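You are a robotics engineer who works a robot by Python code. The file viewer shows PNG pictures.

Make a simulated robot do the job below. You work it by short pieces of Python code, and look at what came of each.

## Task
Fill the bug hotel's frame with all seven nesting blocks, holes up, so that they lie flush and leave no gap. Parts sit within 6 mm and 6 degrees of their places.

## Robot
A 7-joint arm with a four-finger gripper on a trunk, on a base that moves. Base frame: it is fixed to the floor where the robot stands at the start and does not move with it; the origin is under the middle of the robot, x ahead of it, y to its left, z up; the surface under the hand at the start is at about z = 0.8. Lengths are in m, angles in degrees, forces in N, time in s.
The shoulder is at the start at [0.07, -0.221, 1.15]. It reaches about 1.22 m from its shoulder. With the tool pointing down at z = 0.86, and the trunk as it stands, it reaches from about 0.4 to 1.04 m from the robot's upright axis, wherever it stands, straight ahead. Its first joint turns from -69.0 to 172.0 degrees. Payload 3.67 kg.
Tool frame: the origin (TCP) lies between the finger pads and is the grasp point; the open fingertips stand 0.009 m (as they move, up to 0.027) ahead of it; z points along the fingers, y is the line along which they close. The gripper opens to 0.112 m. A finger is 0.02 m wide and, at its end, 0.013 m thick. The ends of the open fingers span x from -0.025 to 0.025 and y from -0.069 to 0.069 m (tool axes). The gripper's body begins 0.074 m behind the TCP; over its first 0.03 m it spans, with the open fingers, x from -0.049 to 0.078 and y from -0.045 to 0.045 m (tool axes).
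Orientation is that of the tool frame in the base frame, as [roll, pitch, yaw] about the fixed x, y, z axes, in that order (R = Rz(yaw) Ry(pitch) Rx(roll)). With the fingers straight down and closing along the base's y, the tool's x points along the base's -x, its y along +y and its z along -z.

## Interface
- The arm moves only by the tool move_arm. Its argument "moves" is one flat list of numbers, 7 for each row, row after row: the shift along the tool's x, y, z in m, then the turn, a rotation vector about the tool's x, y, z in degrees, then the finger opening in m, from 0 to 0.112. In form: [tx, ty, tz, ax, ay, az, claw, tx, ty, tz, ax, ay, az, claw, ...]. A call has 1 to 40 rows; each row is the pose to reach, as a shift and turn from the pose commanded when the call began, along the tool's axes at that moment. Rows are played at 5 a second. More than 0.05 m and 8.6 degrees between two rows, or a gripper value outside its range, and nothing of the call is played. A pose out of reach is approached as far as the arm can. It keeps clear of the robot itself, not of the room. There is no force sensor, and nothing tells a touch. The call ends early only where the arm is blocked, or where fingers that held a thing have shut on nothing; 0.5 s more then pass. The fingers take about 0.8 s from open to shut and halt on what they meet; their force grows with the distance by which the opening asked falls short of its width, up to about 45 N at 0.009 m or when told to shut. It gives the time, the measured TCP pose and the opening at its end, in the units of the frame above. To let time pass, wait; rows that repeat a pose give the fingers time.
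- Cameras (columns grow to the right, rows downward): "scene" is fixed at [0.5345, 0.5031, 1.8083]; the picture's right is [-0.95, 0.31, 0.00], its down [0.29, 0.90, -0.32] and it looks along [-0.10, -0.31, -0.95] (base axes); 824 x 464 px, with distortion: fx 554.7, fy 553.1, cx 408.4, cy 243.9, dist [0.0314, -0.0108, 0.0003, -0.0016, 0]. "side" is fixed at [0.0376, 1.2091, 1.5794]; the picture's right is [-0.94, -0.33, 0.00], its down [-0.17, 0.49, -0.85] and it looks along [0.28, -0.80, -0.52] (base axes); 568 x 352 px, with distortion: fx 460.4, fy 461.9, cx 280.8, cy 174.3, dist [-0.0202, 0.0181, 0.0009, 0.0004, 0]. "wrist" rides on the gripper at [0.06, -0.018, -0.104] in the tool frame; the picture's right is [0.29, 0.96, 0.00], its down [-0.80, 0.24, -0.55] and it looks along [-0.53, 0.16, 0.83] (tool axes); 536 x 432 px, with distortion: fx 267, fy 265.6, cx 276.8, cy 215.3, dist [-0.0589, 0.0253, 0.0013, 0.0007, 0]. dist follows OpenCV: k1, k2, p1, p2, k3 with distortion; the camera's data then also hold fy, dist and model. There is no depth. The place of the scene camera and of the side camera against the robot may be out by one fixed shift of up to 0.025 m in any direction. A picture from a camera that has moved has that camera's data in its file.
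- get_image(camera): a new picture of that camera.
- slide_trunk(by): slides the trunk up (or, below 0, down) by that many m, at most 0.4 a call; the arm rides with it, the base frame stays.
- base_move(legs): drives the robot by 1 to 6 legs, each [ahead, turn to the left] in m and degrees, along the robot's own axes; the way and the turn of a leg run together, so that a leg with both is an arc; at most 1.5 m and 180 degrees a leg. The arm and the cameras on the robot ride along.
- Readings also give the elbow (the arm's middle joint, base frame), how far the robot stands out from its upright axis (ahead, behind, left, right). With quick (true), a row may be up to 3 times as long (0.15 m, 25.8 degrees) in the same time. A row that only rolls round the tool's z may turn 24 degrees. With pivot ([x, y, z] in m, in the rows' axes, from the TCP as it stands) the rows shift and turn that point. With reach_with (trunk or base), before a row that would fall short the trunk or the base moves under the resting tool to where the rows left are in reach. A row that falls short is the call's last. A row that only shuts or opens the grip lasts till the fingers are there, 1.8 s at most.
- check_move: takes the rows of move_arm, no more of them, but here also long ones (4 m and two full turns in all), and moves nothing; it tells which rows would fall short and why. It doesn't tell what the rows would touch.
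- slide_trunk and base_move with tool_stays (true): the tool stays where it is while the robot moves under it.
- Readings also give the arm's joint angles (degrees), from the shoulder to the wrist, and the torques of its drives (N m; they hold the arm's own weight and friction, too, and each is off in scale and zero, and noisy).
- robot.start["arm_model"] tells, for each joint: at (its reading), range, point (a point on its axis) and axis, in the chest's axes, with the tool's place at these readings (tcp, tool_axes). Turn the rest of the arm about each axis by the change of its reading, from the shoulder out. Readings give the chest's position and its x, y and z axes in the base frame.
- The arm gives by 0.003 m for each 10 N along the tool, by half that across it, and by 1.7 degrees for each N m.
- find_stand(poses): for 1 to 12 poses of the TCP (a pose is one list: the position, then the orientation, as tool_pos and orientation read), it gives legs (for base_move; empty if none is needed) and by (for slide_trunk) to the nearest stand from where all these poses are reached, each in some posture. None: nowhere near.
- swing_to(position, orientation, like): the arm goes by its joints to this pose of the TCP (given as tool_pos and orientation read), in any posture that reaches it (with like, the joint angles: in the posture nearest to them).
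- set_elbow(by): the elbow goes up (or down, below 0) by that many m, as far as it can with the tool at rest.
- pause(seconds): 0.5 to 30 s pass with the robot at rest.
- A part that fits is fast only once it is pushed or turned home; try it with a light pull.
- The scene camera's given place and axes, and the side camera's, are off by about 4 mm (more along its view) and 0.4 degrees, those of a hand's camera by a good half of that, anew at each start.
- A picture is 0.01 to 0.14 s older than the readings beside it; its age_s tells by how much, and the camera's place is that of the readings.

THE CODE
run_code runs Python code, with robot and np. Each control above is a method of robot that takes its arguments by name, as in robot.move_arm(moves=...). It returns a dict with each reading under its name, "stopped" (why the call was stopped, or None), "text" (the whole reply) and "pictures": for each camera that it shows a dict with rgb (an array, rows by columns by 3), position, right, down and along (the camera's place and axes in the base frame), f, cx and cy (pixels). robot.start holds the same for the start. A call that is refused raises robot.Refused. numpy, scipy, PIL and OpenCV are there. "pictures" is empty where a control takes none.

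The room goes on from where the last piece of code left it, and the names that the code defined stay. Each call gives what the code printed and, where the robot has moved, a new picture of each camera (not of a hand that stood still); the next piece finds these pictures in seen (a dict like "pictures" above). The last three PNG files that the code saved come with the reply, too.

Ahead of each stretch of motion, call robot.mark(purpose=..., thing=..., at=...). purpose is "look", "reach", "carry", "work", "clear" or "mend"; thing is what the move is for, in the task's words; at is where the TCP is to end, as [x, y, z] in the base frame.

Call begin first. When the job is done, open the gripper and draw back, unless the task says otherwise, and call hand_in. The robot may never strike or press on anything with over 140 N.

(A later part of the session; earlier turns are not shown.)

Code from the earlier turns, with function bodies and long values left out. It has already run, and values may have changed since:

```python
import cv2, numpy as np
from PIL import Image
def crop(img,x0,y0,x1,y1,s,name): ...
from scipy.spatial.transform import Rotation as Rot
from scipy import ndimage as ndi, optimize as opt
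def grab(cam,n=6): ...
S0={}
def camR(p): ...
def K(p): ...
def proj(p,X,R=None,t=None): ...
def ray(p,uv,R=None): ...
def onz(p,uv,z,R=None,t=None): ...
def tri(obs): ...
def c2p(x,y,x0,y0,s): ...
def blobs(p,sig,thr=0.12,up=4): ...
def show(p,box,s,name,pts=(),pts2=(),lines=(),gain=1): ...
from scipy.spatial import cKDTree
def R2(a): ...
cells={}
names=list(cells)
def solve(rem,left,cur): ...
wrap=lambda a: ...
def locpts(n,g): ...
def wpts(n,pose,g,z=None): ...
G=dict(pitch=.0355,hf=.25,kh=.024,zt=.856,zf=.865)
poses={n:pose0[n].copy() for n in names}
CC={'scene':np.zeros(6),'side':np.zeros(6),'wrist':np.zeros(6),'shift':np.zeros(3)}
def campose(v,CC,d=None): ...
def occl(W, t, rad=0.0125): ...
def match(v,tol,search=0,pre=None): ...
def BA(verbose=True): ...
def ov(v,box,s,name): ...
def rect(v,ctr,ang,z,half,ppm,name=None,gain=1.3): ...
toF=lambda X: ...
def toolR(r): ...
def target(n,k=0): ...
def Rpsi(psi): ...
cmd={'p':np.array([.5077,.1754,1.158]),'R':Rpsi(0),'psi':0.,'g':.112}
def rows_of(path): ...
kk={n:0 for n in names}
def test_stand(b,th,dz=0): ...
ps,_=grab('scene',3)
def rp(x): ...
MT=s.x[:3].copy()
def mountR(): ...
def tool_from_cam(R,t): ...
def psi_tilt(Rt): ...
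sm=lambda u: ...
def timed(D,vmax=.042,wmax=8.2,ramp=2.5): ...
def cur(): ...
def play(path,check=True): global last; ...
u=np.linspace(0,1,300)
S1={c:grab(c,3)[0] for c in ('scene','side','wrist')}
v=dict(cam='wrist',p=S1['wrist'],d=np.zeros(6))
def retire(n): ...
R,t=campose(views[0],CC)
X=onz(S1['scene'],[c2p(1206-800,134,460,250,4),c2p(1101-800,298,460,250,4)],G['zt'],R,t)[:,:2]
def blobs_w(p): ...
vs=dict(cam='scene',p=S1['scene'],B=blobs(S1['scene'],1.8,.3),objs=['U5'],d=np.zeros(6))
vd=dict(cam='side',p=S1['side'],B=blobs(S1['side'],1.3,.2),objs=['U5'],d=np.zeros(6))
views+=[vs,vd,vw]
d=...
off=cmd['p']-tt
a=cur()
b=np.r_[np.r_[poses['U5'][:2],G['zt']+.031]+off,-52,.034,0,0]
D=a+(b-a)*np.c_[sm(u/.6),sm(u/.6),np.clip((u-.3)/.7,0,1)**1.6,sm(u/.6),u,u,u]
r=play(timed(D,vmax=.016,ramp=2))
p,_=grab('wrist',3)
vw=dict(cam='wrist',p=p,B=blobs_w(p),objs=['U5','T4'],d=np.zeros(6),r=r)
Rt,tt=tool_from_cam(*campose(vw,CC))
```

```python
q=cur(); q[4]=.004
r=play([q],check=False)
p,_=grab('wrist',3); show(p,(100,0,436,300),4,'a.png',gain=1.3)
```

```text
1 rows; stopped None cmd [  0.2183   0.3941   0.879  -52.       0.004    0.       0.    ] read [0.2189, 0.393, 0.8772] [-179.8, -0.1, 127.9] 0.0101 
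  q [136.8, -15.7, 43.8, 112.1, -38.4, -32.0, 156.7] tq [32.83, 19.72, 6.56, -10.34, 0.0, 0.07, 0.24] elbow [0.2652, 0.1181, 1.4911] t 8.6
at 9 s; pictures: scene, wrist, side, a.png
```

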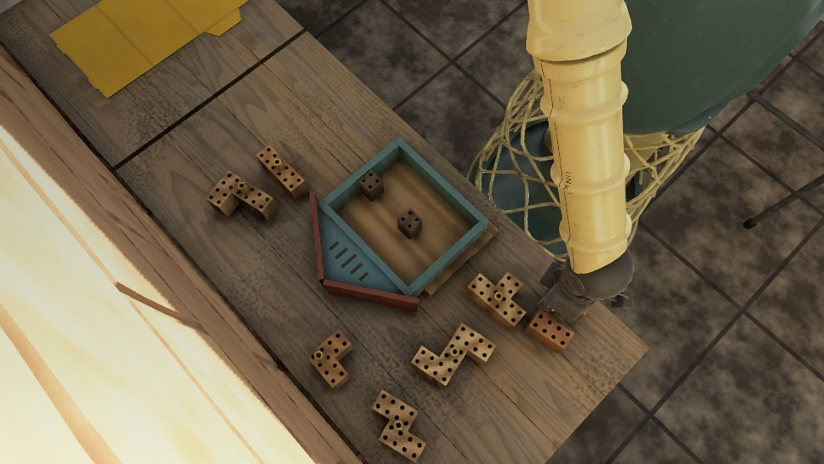

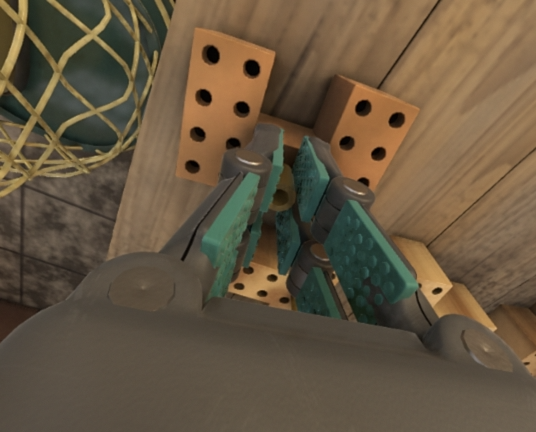

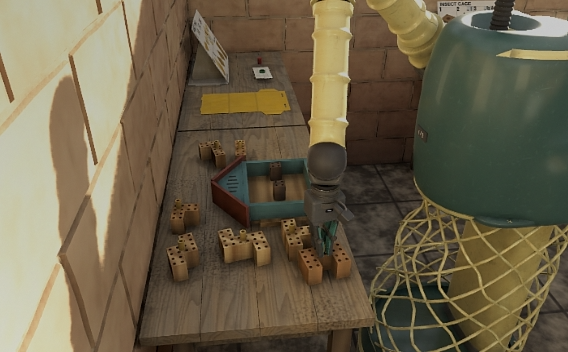

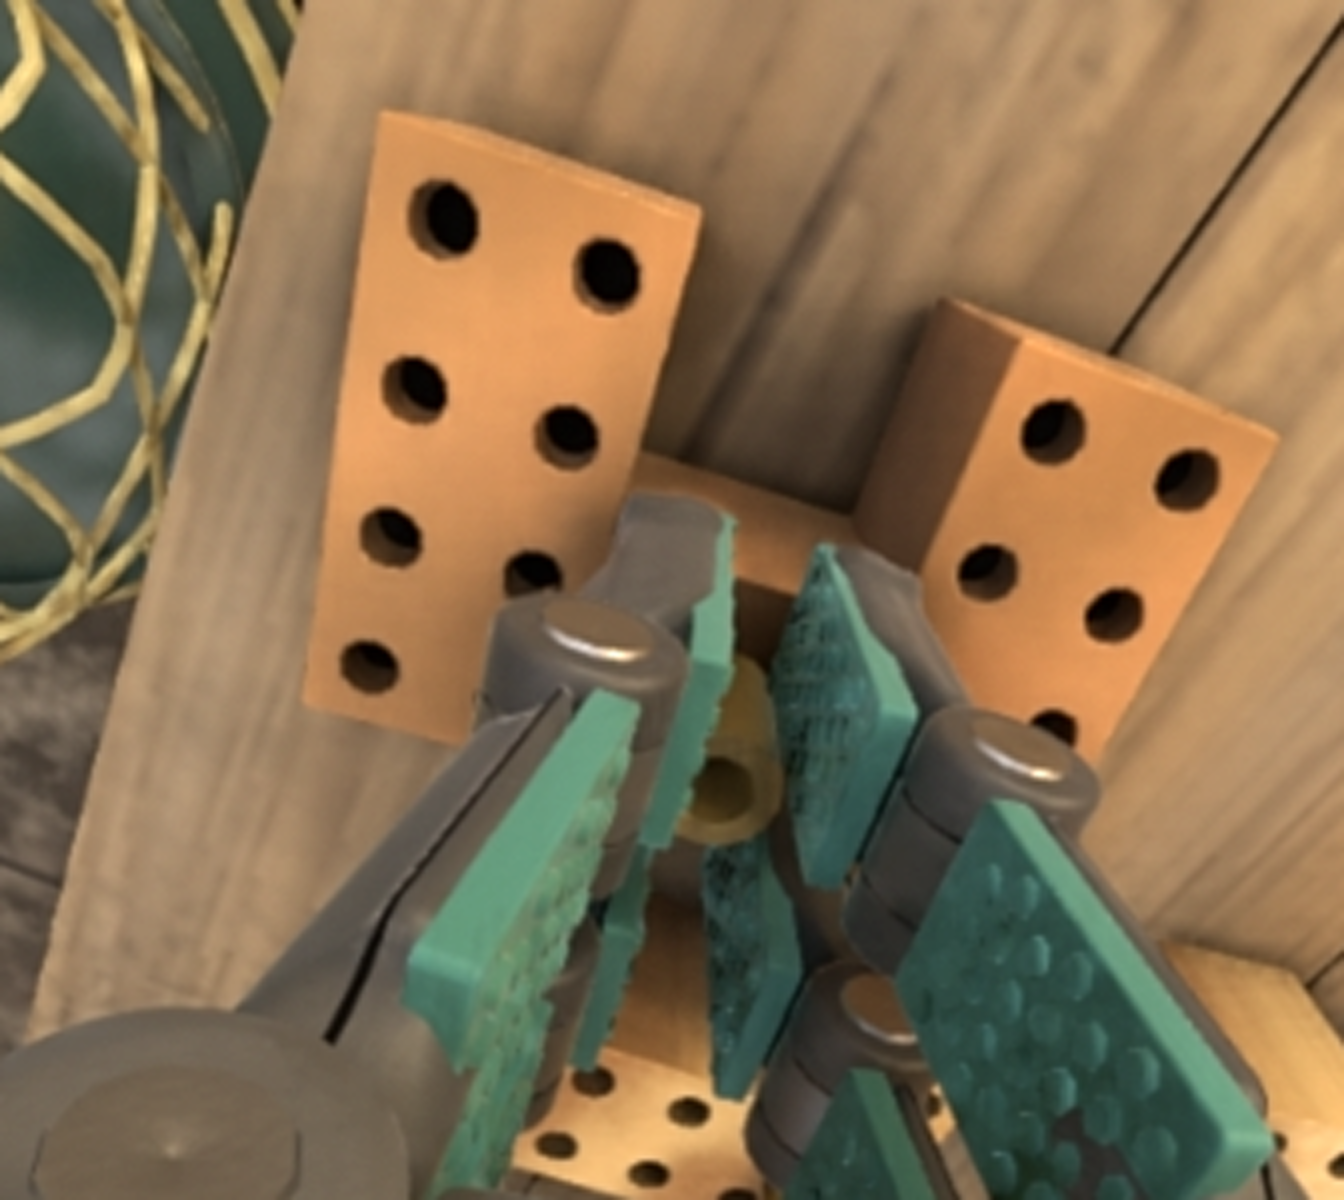

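```python
def arch(a,b,za,zb,ztop,gend=None):
    th=np.linspace(0,np.pi,400); s=(1-np.cos(th))/2
    base=np.where(th<np.pi/2,za,zb); z=base+(ztop-base)*(1-np.abs(np.cos(th))**3)**.5
    w=.5*s+.5*th/np.pi
    M=a+(b-a)*np.c_[s,s,s,w,s,s,s]; M[:,2]=z
    A=np.tile(a,(60,1)); A[:,2]=np.linspace(a[2],za,60)
    B=np.tile(b,(60,1)); B[:,2]=np.linspace(zb,b[2],60)
    return np.r_[A,M,B]
def carry(n,zh=.010):
    a=cur(); e=target(n,kk[n]); d=wrap(e[2]-poses[n][2])
    b=np.r_[np.r_[e[:2],G['zf']+.0805+zh]+off,a[3]+d,a[4],0,0]
    D=arch(a,b,a[2]+.066,b[2]+.018,.995)
    robot.mark(purpose='carry',thing=label[n],at=[float(b[0]),float(b[1]),float(G['zf']+.031)])
    return play(timed(D,vmax=lambda D:np.interp(D[:,2],[.95,.99],[.026,.04])))
label={'U5':'U-shaped nesting block','Z5':'Z-shaped nesting block','S4':'S-shaped nesting block','T4':'T-shaped nesting block','L3':'small corner nesting block','L4':'L-shaped nesting block','I3':'straight nesting block'}
off=cmd['p']-tt; print(off)
r=carry('U5')
```

```text
[-0.00099854  0.00182329  0.0003877 ]
27 rows; stopped None cmd [  0.3926   0.1953   0.9496 116.6984   0.004    0.       0.    ] read [0.3935, 0.1957, 0.9492] [179.9, 0.0, -63.4] 0.0101 
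  q [120.5, 32.6, 58.5, 124.1, -75.1, -65.2, -7.5] tq [39.33, -3.01, 16.64, -5.57, 0.08, 0.14, 0.34] elbow [0.5034, -0.2312, 1.3636] t 15.0
at 15 s; pictures: scene, wrist, side
```

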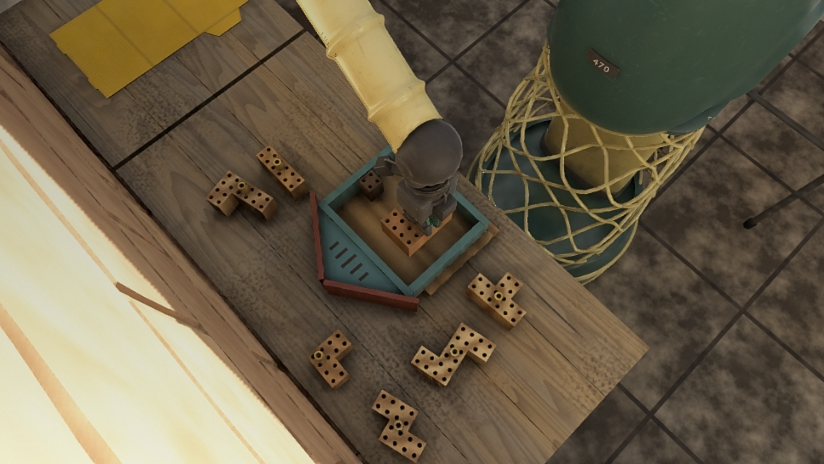

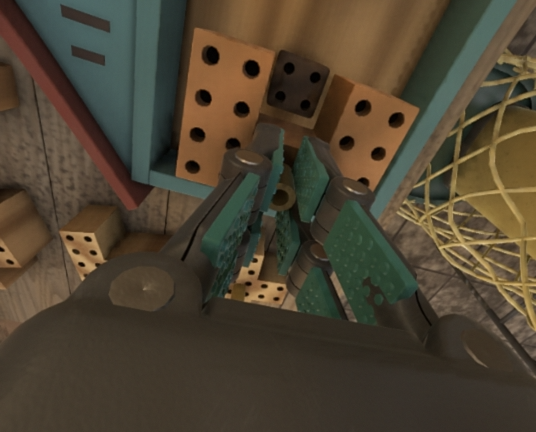

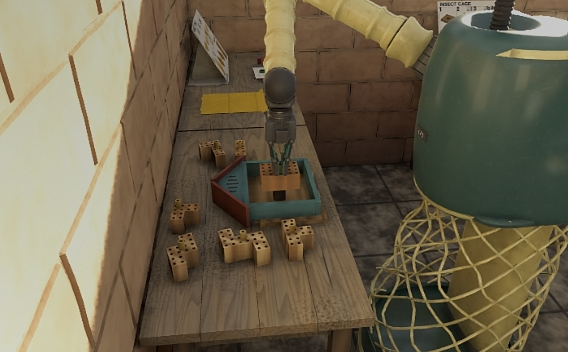

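```python
placed=set()
def Wst(n): return wpts(n,poses[n],G,G['zf'] if (n in placed or n=='F') else G['zt'])
def mt(p,B,W,R,t,tol,search=0,knob=True,rchk=False):
    T=cKDTree(B[:,:2]); c=(W-t)@R
    vis=(c[:,2]>.03)&(np.abs(c[:,0])<1.3*c[:,2])&(np.abs(c[:,1])<1.1*c[:,2])
    uv=proj(p,W,R,t); uv[~vis]=-999
    if search:
        best=max(((np.exp(-(T.query(uv+[a,b])[0]/1.3)**2).sum()-.004*(a*a+b*b),a,b) for a in np.arange(-search,search+.1,.5) for b in np.arange(-search,search+.1,.5)))
        uv=uv+best[1:]
    d,j=T.query(uv); ok=(d<tol)&vis
    if knob: ok&=occl(W,t,.0115)
    if rchk:
        e=.0035; ux=proj(p,W+[e,0,0],R,t)-proj(p,W,R,t); uy=proj(p,W+[0,e,0],R,t)-proj(p,W,R,t)
        rr=B[j,3]/np.sqrt(np.abs(ux[:,0]*uy[:,1]-ux[:,1]*uy[:,0])); ok&=(rr>.9)&(rr<1.2)
    return np.nonzero(ok)[0],B[j[ok],:2]
rob=lambda e:np.sign(e)*np.sqrt(2*2*(np.sqrt(1+e*e/2)-1))
def snap():
    S={c:grab(c,k)[0] for c,k in (('scene',2),('side',2),('wrist',4))}
    B={'scene':blobs(S['scene'],1.8,.3),'side':blobs(S['side'],1.3,.2),'wrist':blobs_w(S['wrist'])}
    return S,B
def fixcam(c): return campose(views[0 if c=='scene' else 1],CC)
def recheck(S,B,skip=(),upd=()):
    R,t=fixcam('scene'); out={}
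    for n in names+['F']:
        if n in skip: continue
        z=G['zf'] if (n in placed or n=='F') else G['zt']
        i,uv=mt(S['scene'],B['scene'],Wst(n),R,t,.8,1.5,knob=n!='F')
        if len(i)<3: out[n]='hidden/moved'; continue
        s=opt.least_squares(lambda x:rob((proj(S['scene'],wpts(n,x,G,z)[i],R,t)-uv).ravel()/.12),poses[n],x_scale='jac')
        d=s.x-poses[n]; out[n]=(len(i),*np.round(d*[1000,1000,1],1).tolist())
        if n in upd: poses[n]=s.x
    print('scene check',out)
def heldW(n,x):
    R=Rot.from_rotvec([x[4],x[5],0],degrees=True).as_matrix()@Rot.from_euler('z',x[3],degrees=True).as_matrix()
    return locpts(n,G)@R.T+x[:3],R
def measure(held=None,yaw=None,SB=None,name='a.png'):
    S,B=SB or snap(); recheck(S,B,skip=[held])
    v=dict(cam='wrist',p=S['wrist']); x=np.zeros(12)
    if held:
        Rt,tt=tool_from_cam(*campose(v,CC,x[:6])); x[6:]=np.r_[tt+Rt@[0,0,.0303],yaw,0,0]
    x0=x.copy()
    for it in range(3):
        R,t=campose(v,CC,x[:6]); ob=[]; hb=[]
        for n in names+['F']:
            if n==held: continue
            W=Wst(n); i,uv=mt(S['wrist'],B['wrist'],W,R,t,(2.,1.2,.8)[it],(4,0,0)[it],knob=n!='F',rchk=True)
            if len(i)>=(3 if it==0 else 2): ob.append((n,W[i],uv))
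        if held:
            W,_=heldW(held,x[6:]); W=W[:-1]
            for c in ('wrist','scene','side'):
                Rc,tc=(R,t) if c=='wrist' else fixcam(c)
                i,uv=mt(S[c],B[c],W,Rc,tc,(3.,1.2,.8)[it] if c=='wrist' else (.9,.6,.45)[it],((4 if c=='wrist' else 1.5),0,0)[it],knob=False,rchk=c=='wrist')
                if len(i)>=2: hb.append((c,i,uv))
        def res(x):
            R,t=campose(v,CC,x[:6]); o=[x[:6]/([.001]*3+[np.radians(.12)]*3),(x[6:]-x0[6:])/[.003,.003,.003,5,.6,.6]]
            o+=[rob((proj(S['wrist'],W,R,t)-uv).ravel()/.2) for n,W,uv in ob]
            if held:
                W,_=heldW(held,x[6:])
                o+=[rob((proj(S[c],W[i],*((R,t) if c=='wrist' else fixcam(c)))-uv).ravel()/(.2 if c=='wrist' else .15)) for c,i,uv in hb]
            return np.concatenate(o)
        s=opt.least_squares(res,x,x_scale='jac'); x=s.x
    sd=np.sqrt(np.diag(np.linalg.inv(s.jac.T@s.jac)))
    R,t=campose(v,CC,x[:6]); Rt,tt=tool_from_cam(R,t)
    print('static',{n:len(W) for n,W,_ in ob},'held',{c:len(i) for c,i,_ in hb},'chi',round(np.sqrt((s.fun**2).mean()),2),'cam d',np.round(x[:3]*1000,1),np.round(np.degrees(x[3:6]),2))
    ps_,tl=psi_tilt(Rt); print('tool',np.round(tt,4),round(ps_,2),np.round(tl,2),'cmd-tool mm',np.round((cmd['p']-tt)*1000,1))
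    out=dict(tt=tt,Rt=Rt,cam=(R,t),S=S,B=B)
    pts=[uv for _,_,uv in ob]+[uv for c,_,uv in hb if c=='wrist']; L=[]
    F=poses['F']; q=np.array([[2.5,3],[2.5,-3],[-2.5,-3],[-2.5,3],[2.5,3]])*G['pitch']
    q=np.concatenate([np.linspace(a,b,30) for a,b in zip(q[:-1],q[1:])]); q=np.c_[q@R2(F[2]).T+F[:2],np.full(len(q),G['zf'])]
    c=(q-t)@R; uvq=proj(S['wrist'],q,R,t); uvq[(c[:,2]<.03)|(np.hypot(c[:,0],c[:,1])>1.5*c[:,2])]=9999; L.append(uvq)
    if held:
        e=target(held,kk[held]); _,Rb=heldW(held,x[6:]); bot=x[6:9]+Rb@[0,0,-.05]
        out.update(x=x[6:],bot=bot,dxy=e[:2]-(bot[:2]*.7+x[6:8]*.3),dyaw=wrap(e[2]-x[9]),h=x[8]-G['zf'])
        print('held',np.round(x[6:],4),'sd',np.round(sd[6:],4),'\n to go mm',np.round(out['dxy']*1000,2),'yaw',round(out['dyaw'],2),'top above flush',round(out['h']*1000,1),'in tool',np.round(Rt.T@(x[6:9]-tt)*1000,1))
    if name: show(S['wrist'],(0,0,536,340),3,name,np.concatenate(pts) if pts else (),lines=L,gain=1.4)
    return out
m=measure('U5',target('U5')[2])
```

```text
scene check {'I3': (11, 0.0, -0.0, -0.0), 'L4': (16, 0.0, -0.0, 0.0), 'L3': (11, -0.0, 0.1, 0.1), 'S4': (17, 0.1, 0.0, 0.1), 'Z5': (19, -0.0, -0.0, -0.0), 'T4': (15, 0.0, 0.0, -0.0), 'F': (4, 0.3, 0.1, -0.2)}
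static {'Z5': 5, 'T4': 5, 'F': 4} held {'wrist': 10, 'scene': 8, 'side': 13} chi 0.83 cam d [ 3.   1.7 -0.7] [-0.08  0.03  0.1 ]
tool [0.394 0.196 0.95 ] 116.6 [-0.    0.18] cmd-tool mm [-1.4 -0.7 -0.5]
held [  0.3941   0.1955   0.9201 205.8044   0.1711   0.2396] sd [0.0001 0.0001 0.0002 0.0515 0.2074 0.1871] 
 to go mm [-0.32 -2.12] yaw -0.23 top above flush 61.4 in tool [ 0.5  0.1 30. ]
at 15 s; pictures: a.png
```

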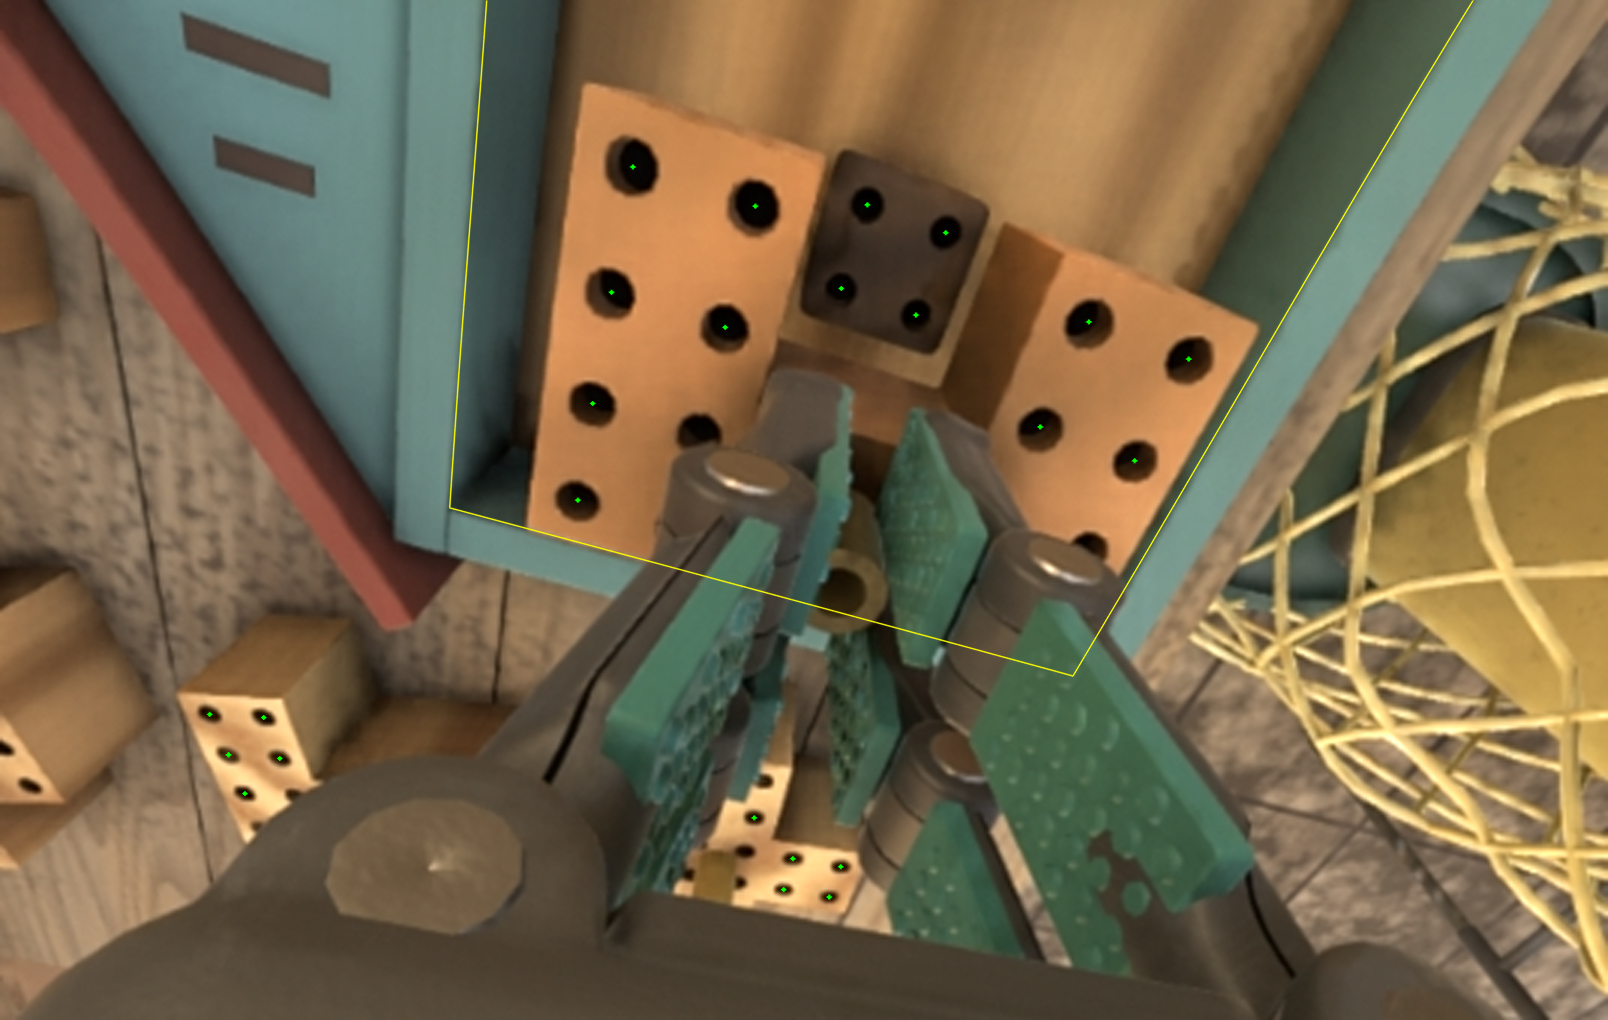

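```python
def insert(n,m,stop=.002,bias=(0,0)):
    a=cur(); b=a.copy(); b[:2]+=m['dxy']+np.array(bias); b[3]+=m['dyaw']; H=m['h']-stop; b[2]-=H
    free_=max(m['h']-.05-.002,.002)
    zs=[free_*.3,free_*.65,free_,free_+.005,free_+.012]+list(np.linspace(free_+.012,H-.004,4)[1:])+[H]
    ws=[.55,.95]+[1]*20
    path=[]
    for z,w in zip(zs,ws):
        q=a+(b-a)*w; q[2]=a[2]-z; path.append(q)
    robot.mark(purpose='carry',thing=label[n],at=[float(b[0]),float(b[1]),float(b[2]-stop)])
    return play(path)
r=insert('U5',m)
m=measure('U5',target('U5')[2])
```

```text
9 rows; stopped None cmd [  0.3923   0.1932   0.8902 116.473    0.004    0.       0.    ] read [0.3911, 0.1929, 0.891] [179.9, 0.0, -63.4] 0.0101 
  q [116.8, 31.0, 55.1, 124.2, -80.8, -61.2, -4.8] tq [39.26, -2.25, 15.83, -4.72, -0.05, 0.14, 0.24] elbow [0.5144, -0.2131, 1.3385] t 17.1
scene check {'I3': (11, -0.0, -0.0, -0.0), 'L4': (16, 0.0, -0.0, 0.0), 'L3': (11, -0.0, 0.1, 0.1), 'S4': (17, 0.1, 0.0, 0.1), 'Z5': (19, -0.0, -0.0, -0.0), 'T4': (15, 0.0, 0.0, -0.1), 'F': (3, -0.1, 0.0, 0.1)}
static {'Z5': 4, 'F': 4} held {'wrist': 10, 'scene': 8, 'side': 13} chi 0.79 cam d [ 2.4  0.6 -0.6] [-0.14 -0.05 -0.12]
tool [0.392  0.1948 0.8924] 116.56 [-0.09  0.08] cmd-tool mm [ 0.3 -1.6 -2.2]
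held [  0.3921   0.1943   0.8625 205.7408   0.1401   0.2463] sd [0.     0.0001 0.0001 0.0523 0.2038 0.1825] 
 to go mm [ 1.65 -0.87] yaw -0.16 top above flush 3.8 in tool [ 0.5  0.1 29.9]
at 17 s; pictures: scene, wrist, side, a.png
```

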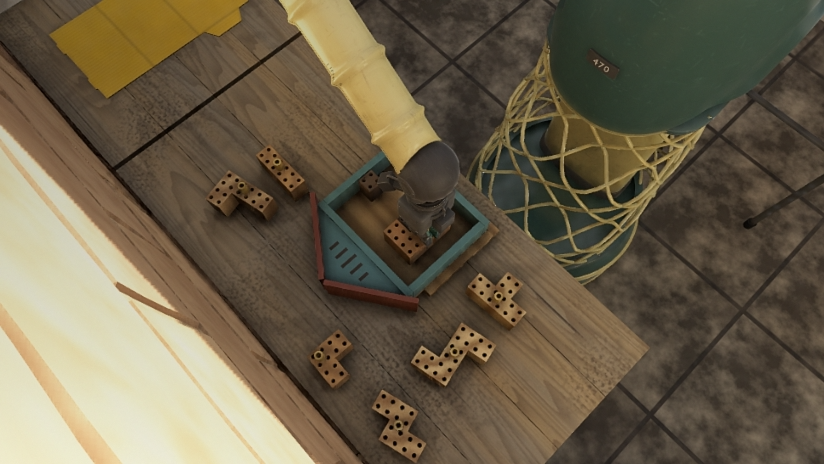

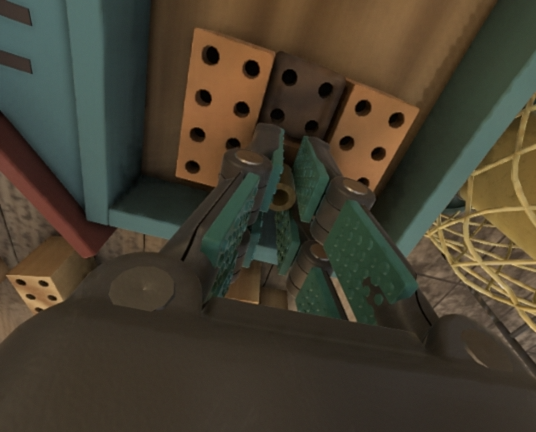

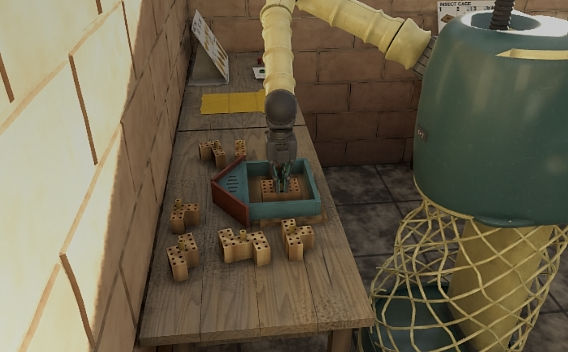

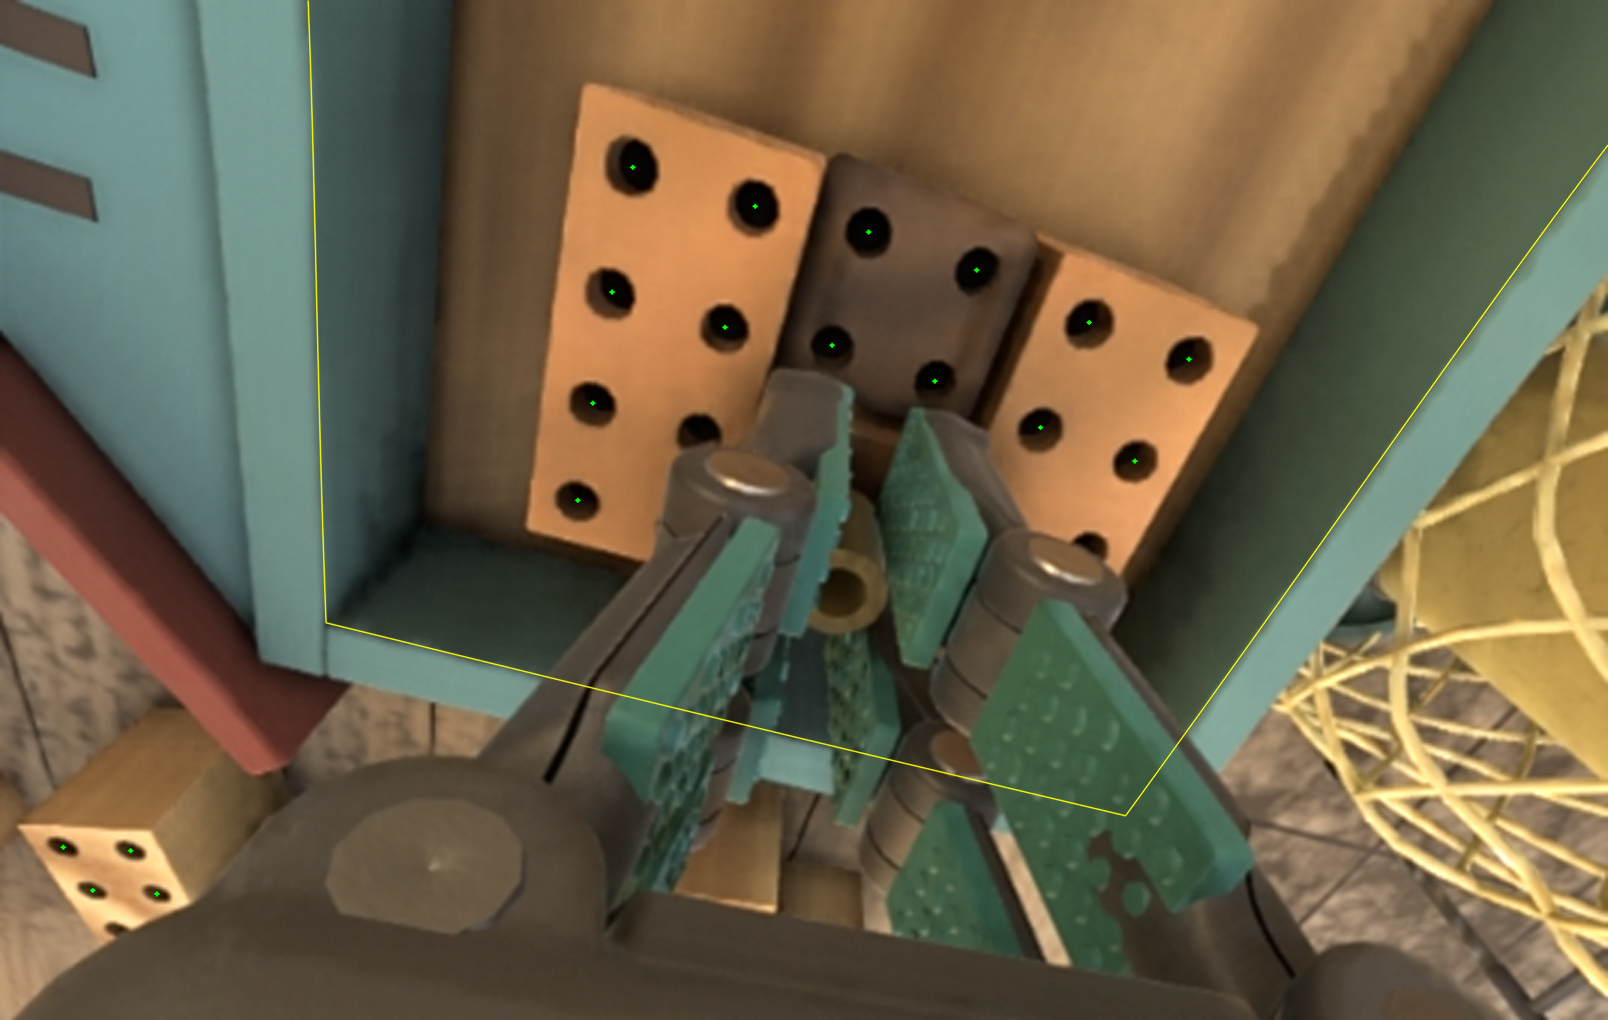

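```python
def seat(n,m,stop=0.,gain=1.,bias=(0,0)):
    a=cur(); b=a.copy(); b[:2]+=(m['dxy']+np.array(bias))*gain; b[3]+=m['dyaw']*gain; b[2]-=m['h']-stop
    path=[]
    for w,z in ((.7,.3),(1,.7),(1,1)):
        q=a+(b-a)*w; q[2]=a[2]+(b[2]-a[2])*z; path.append(q)
    return play(path)
r=seat('U5',m,stop=.0005,gain=.9)
m=measure('U5',target('U5')[2])
```

```text
3 rows; stopped None cmd [  0.3938   0.1924   0.8869 116.3275   0.004    0.       0.    ] read [0.3945, 0.1933, 0.8886] [179.9, 0.0, -63.4] 0.0101 
  q [116.7, 31.0, 54.8, 124.1, -81.1, -61.0, -4.9] tq [38.72, -2.08, 15.06, -4.25, -0.08, 0.06, 0.32] elbow [0.5156, -0.2111, 1.3396] t 17.9
scene check {'I3': (11, -0.0, -0.0, -0.0), 'L4': (16, 0.0, -0.0, 0.0), 'L3': (11, -0.0, 0.1, 0.1), 'S4': (17, 0.1, 0.0, 0.1), 'Z5': (19, -0.0, -0.0, -0.0), 'T4': (15, 0.0, 0.0, -0.0), 'F': (3, -0.1, 0.0, 0.1)}
static {'Z5': 4, 'F': 3} held {'wrist': 10, 'scene': 8, 'side': 12} chi 0.78 cam d [ 1.1  1.  -0.6] [-0.12  0.02 -0.03]
tool [0.3939 0.1944 0.889 ] 116.57 [-0.06  0.15] cmd-tool mm [-0.1 -2.  -2.1]
held [  0.394    0.1939   0.859  205.7167   0.0407   0.083 ] sd [0.0001 0.0001 0.0002 0.0528 0.2107 0.1893] 
 to go mm [-0.3  -0.42] yaw -0.14 top above flush 0.3 in tool [ 0.5  0.1 30. ]
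at 18 s; pictures: scene, wrist, side, a.png
```

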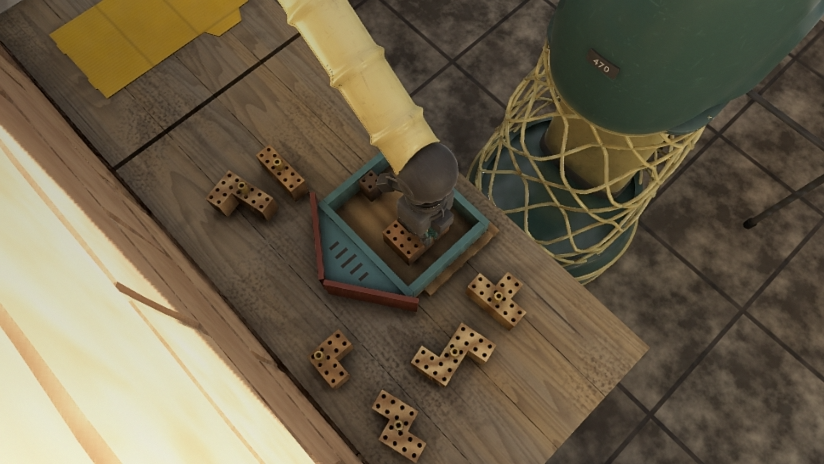

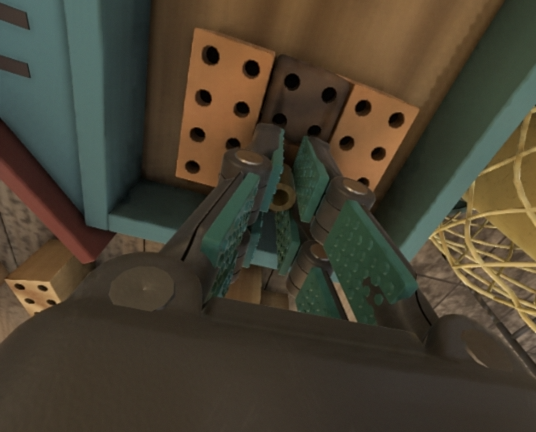

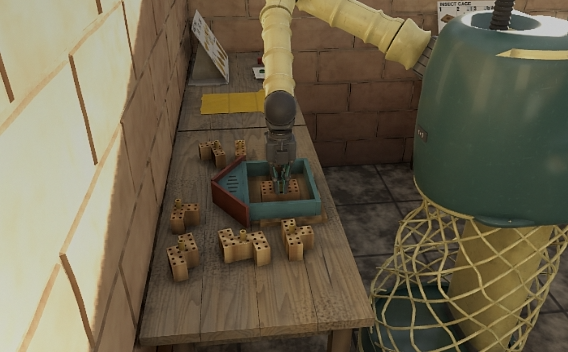

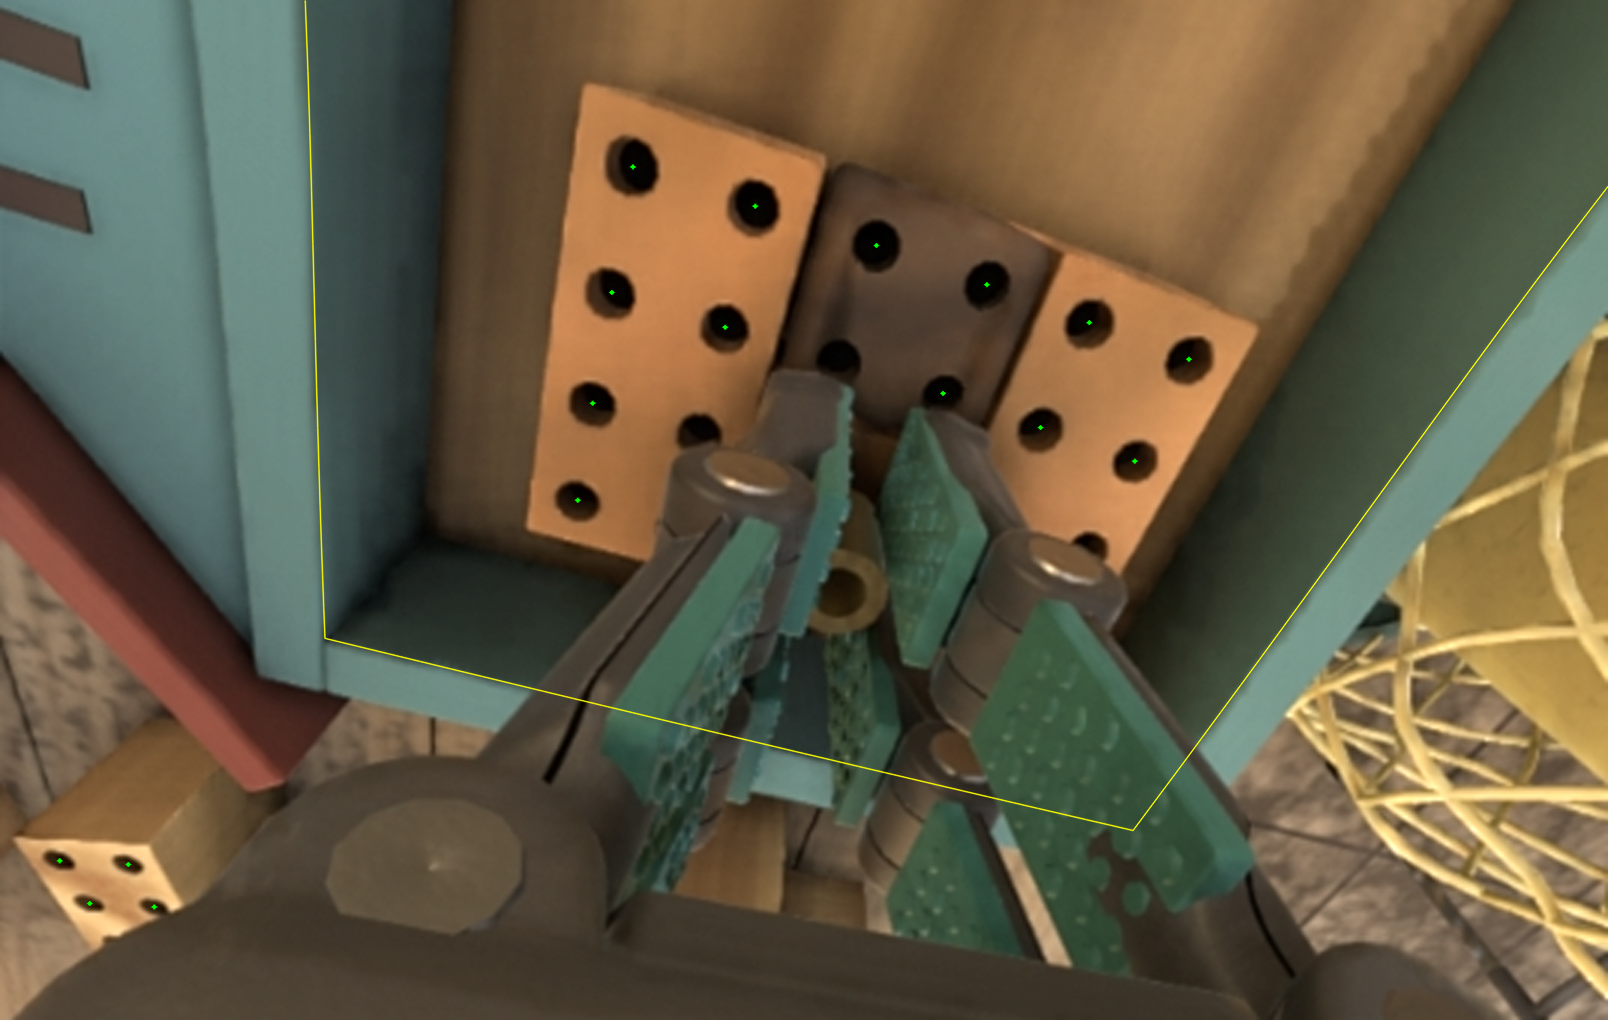

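```python
def release(n,m,g=.030):
    q=cur(); q[4]=g
    robot.mark(purpose='clear',thing=label[n],at=[float(q[0]),float(q[1]),float(q[2]+.03)])
    r=play([q],check=False); placed.add(n); poses[n]=np.r_[m['x'][:2],m['x'][3]]
    return r
def reach(n,psi,off):
    a=cur(); b=np.r_[np.r_[poses[n][:2],G['zt']+.062]+off,psi,.034,0,0]
    D=arch(a,b,a[2]+.032,b[2]+.008,.955)
    robot.mark(purpose='reach',thing=label[n],at=[float(b[0]),float(b[1]),float(G['zt']+.031)])
    return play(timed(D,vmax=lambda D:np.interp(D[:,2],[.915,.95],[.02,.04])))
release('U5',m)
r=reach('Z5',120,np.array([-.0005,-.0005,-.0005]))
SB=snap(); recheck(*SB,upd=['U5']); m=measure(SB=SB)
print('stub - tool',np.round((poses['Z5'][:2]-m['tt'][:2])*1000,1))
```

```text
1 rows; stopped None cmd [  0.3938   0.1924   0.8869 116.3275   0.03     0.       0.    ] read [0.3949, 0.1929, 0.8882] [-180.0, 0.1, -63.7] 0.0295 
  q [116.7, 31.1, 54.7, 124.1, -81.1, -60.9, -4.6] tq [38.39, -1.46, 15.53, -4.83, 0.03, 0.16, 0.27] elbow [0.5156, -0.2111, 1.3396] t 18.5
12 rows; stopped None cmd [  0.4118   0.4158   0.91   120.       0.034    0.       0.    ] read [0.4125, 0.4159, 0.9107] [180.0, 0.3, -60.1] 0.0329 
  q [110.8, 10.6, 62.6, 96.5, -70.5, -65.7, -15.0] tq [46.97, 3.83, 16.94, -7.4, -0.12, 0.18, 0.35] elbow [0.4897, -0.0221, 1.3186] t 21.4
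scene check {'I3': (11, 0.0, -0.0, 0.0), 'L4': (16, -0.0, -0.1, -0.0), 'L3': (11, 0.0, 0.0, -0.1), 'S4': (17, 0.1, 0.0, 0.0), 'Z5': (7, 0.1, -0.0, 0.1), 'T4': (9, -0.1, -0.0, -0.1), 'U5': 'hidden/moved', 'F': 'hidden/moved'}
scene check {'I3': (11, 0.0, -0.0, 0.0), 'L4': (16, -0.0, -0.1, -0.0), 'L3': (11, 0.0, 0.0, -0.1), 'S4': (17, 0.1, 0.0, 0.0), 'Z5': (7, 0.1, -0.0, 0.1), 'T4': (9, -0.1, -0.0, -0.1), 'U5': 'hidden/moved', 'F': 'hidden/moved'}
static {'S4': 9, 'Z5': 8, 'T4': 13} held {} chi 0.8 cam d [ 2.5  1.1 -0.4] [-0.03 -0.1  -0.1 ]
tool [0.4125 0.4166 0.9113] 119.73 [0.16 0.05] cmd-tool mm [-0.7 -0.8 -1.2]
stub - tool [-0.2 -0.3]
at 21 s; pictures: scene, wrist, side, a.png
```

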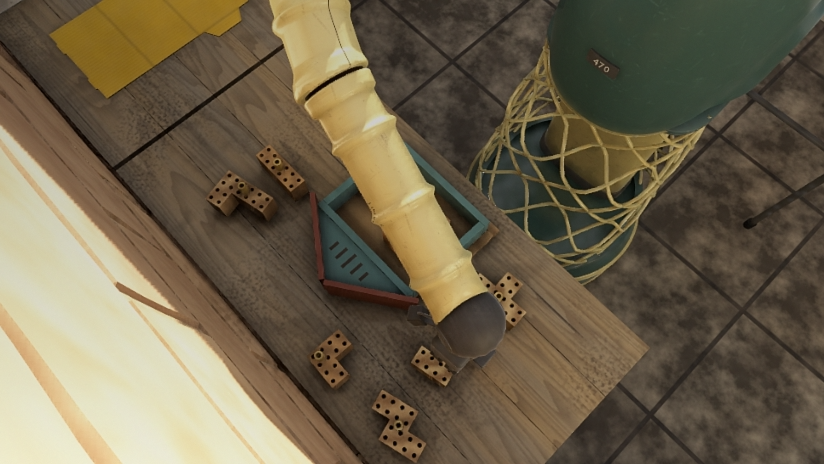

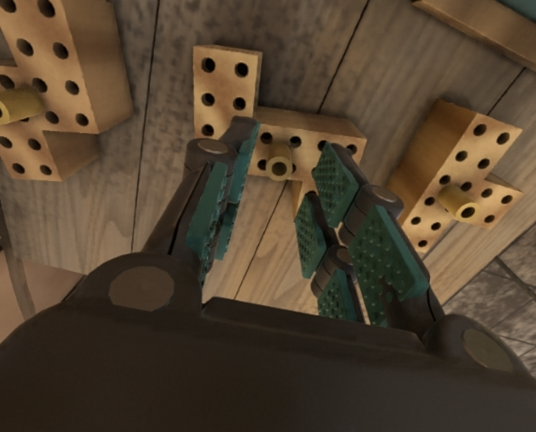

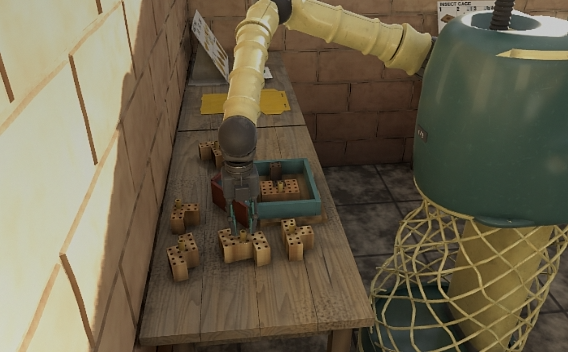

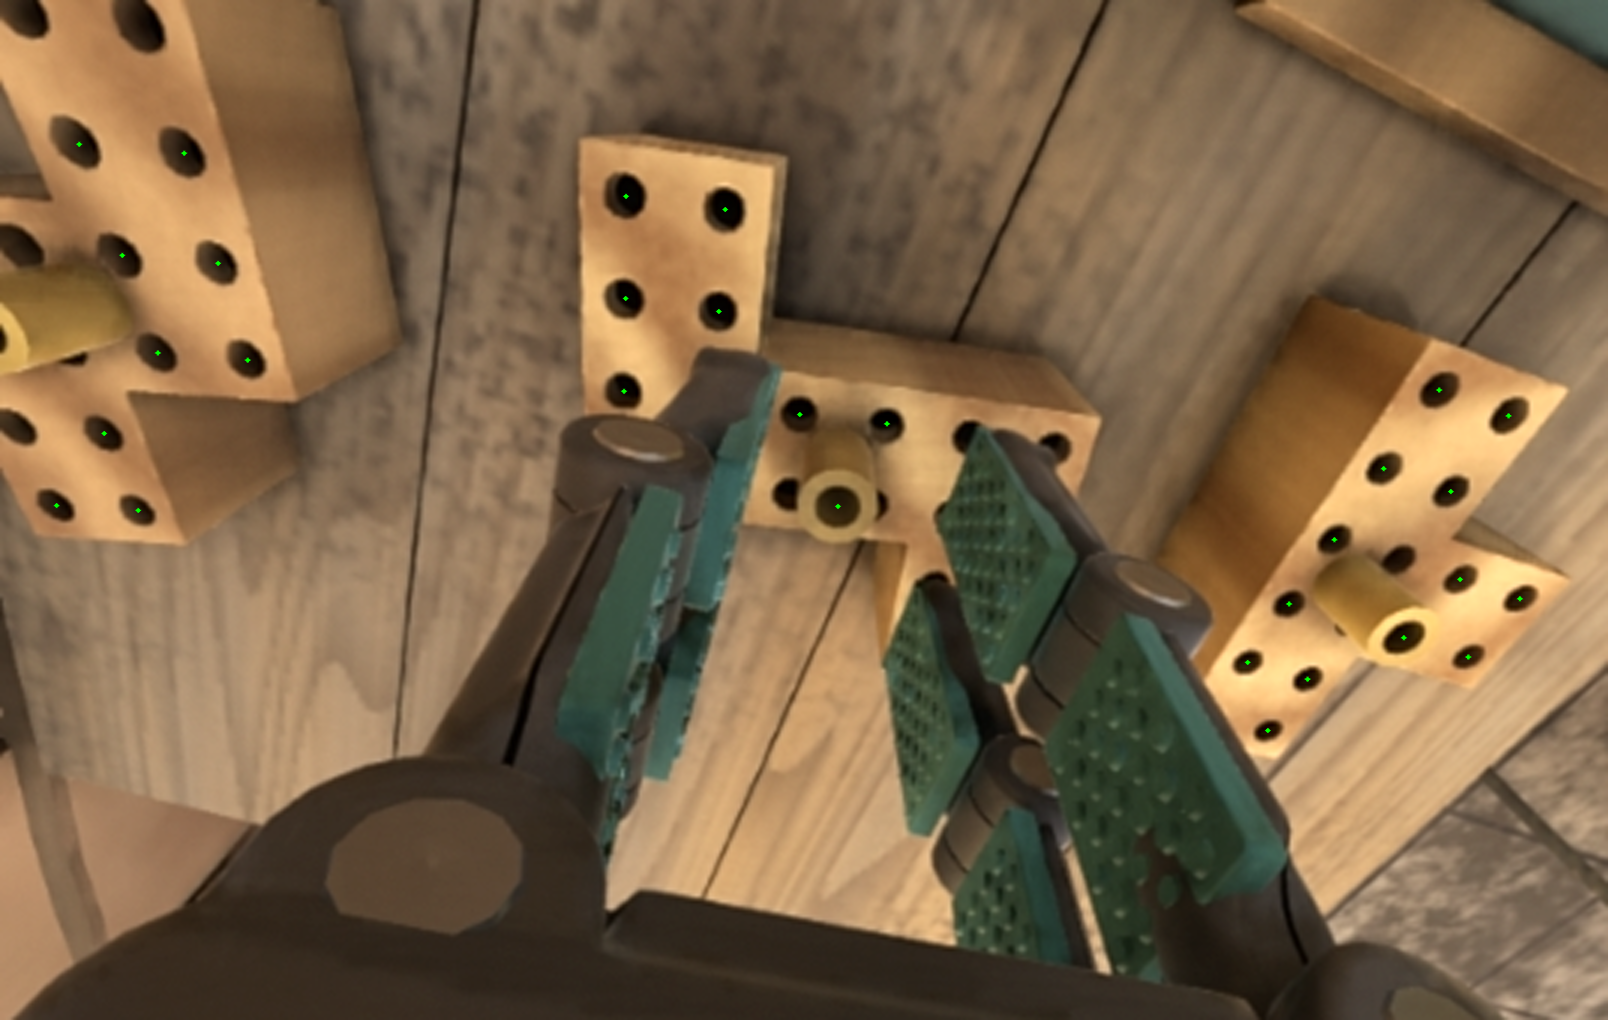

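```python
def grasp(n,m):
    a=cur(); b=a.copy(); goal=np.r_[poses[n][:2],G['zt']]-m['Rt']@[.0005,.0001,.0303]; b[:3]+=goal-m['tt']
    path=[]
    for w,z in ((.5,.14),(.9,.42),(1,.72),(1,.93),(1,1)):
        q=a+(b-a)*w; q[2]=a[2]+(b[2]-a[2])*z; path.append(q)
    robot.mark(purpose='reach',thing=label[n],at=[float(x) for x in b[:3]])
    r=play(path)
    if r is None or r['stopped']: return None
    m2=measure(name=None); e=m2['Rt'].T@(np.r_[poses[n][:2],G['zt']]-m2['tt']); print('stub in tool',np.round(e*1000,1))
    i,_=mt(m2['S']['wrist'],m2['B']['wrist'],Wst(n),*m2['cam'],1.2)
    if len(i)<3 or np.abs(e-[.0005,0,.0303]).max()>.0025: print('NOT CLOSING',len(i)); return None
    q=cur(); q[4]=.004; r=play([q],check=False)
    return r if .008<r['finger_gap']<.013 else None
def carry(n,off,zh=.007):
    a=cur(); e=target(n,kk[n]); d=wrap(e[2]-poses[n][2])
    b=np.r_[np.r_[e[:2],G['zf']+.0805+zh]+off,a[3]+d,a[4],0,0]
    D=arch(a,b,a[2]+.066,b[2]+.028,.997)
    robot.mark(purpose='carry',thing=label[n],at=[float(b[0]),float(b[1]),float(G['zf']+.031)])
    return play(timed(D,vmax=lambda D:np.interp(D[:,2],[.96,.995],[.024,.04])))
r=grasp('Z5',m)
if r:
    r=carry('Z5',np.array([-.0005,-.001,-.001]))
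    m=measure('Z5',target('Z5',kk['Z5'])[2])
```

```text
5 rows; stopped None cmd [  0.4115   0.4158   0.8776 120.       0.034    0.       0.    ] read [0.4121, 0.4167, 0.8785] [-179.9, 0.3, -60.2] 0.0329 
  q [108.9, 9.9, 61.3, 96.3, -72.4, -63.9, -14.2] tq [47.32, 3.77, 16.85, -6.95, -0.11, 0.25, 0.27] elbow [0.4916, -0.0132, 1.3032] t 22.9
scene check {'I3': (11, 0.0, -0.0, 0.0), 'L4': (16, -0.0, -0.1, -0.0), 'L3': (11, 0.0, 0.0, -0.1), 'S4': (17, 0.1, 0.0, 0.0), 'Z5': (6, 0.0, 0.1, 0.0), 'T4': (12, -0.1, 0.0, -0.1), 'U5': 'hidden/moved', 'F': 'hidden/moved'}
static {'Z5': 4, 'T4': 10} held {} chi 0.55 cam d [ 1.1  0.6 -0.6] [ 0.01 -0.02  0.04]
tool [0.4118 0.4167 0.8794] 119.76 [0.28 0.12] cmd-tool mm [-0.3 -0.9 -1.8]
stub in tool [ 0.8 -0.2 30.9]
1 rows; stopped None cmd [  0.4115   0.4158   0.8776 120.       0.004    0.       0.    ] read [0.4114, 0.4153, 0.8779] [180.0, 0.3, -60.1] 0.0102 
  q [108.9, 9.9, 61.3, 96.3, -72.4, -63.8, -14.2] tq [47.15, 4.25, 17.31, -7.29, -0.03, 0.1, 0.32] elbow [0.491, -0.0096, 1.3004] t 23.4
20 rows; stopped None cmd [ 0.4073  0.0795  0.9452 17.0509  0.004   0.      0.    ] read [0.4077, 0.0796, 0.9462] [-179.8, 0.2, -162.8] 0.0102 
  q [136.0, 38.4, 38.9, 133.0, -73.5, -55.1, 84.2] tq [32.39, -8.9, 13.63, -6.14, 0.07, 0.01, 0.24] elbow [0.4504, -0.3173, 1.4331] t 27.8
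scene check {'I3': (11, -0.0, 0.0, -0.0), 'L4': (16, -0.0, -0.0, 0.0), 'L3': (11, -0.0, 0.1, 0.0), 'S4': (17, 0.1, 0.0, 0.1), 'T4': (15, 0.0, 0.0, -0.0), 'U5': (20, 0.1, -0.2, -0.2), 'F': (8, -0.1, -0.1, 0.1)}
static {'I3': 10, 'U5': 10} held {'wrist': 7, 'scene': 7, 'side': 6} chi 0.66 cam d [ 0.2  0.7 -1. ] [ 0.04  0.05 -0.05]
tool [0.408  0.0803 0.9454] 17.18 [-0.03 -0.27] cmd-tool mm [-0.7 -0.8 -0.2]
held [  0.4077   0.0803   0.9157 294.5793  -0.188   -0.355 ] sd [0.0001 0.0001 0.0002 0.0728 0.1876 0.2377] 
 to go mm [-0.13  0.34] yaw 1.0 top above flush 57.0 in tool [ 0.4  0.1 29.8]
at 28 s; pictures: scene, wrist, side, a.png
```

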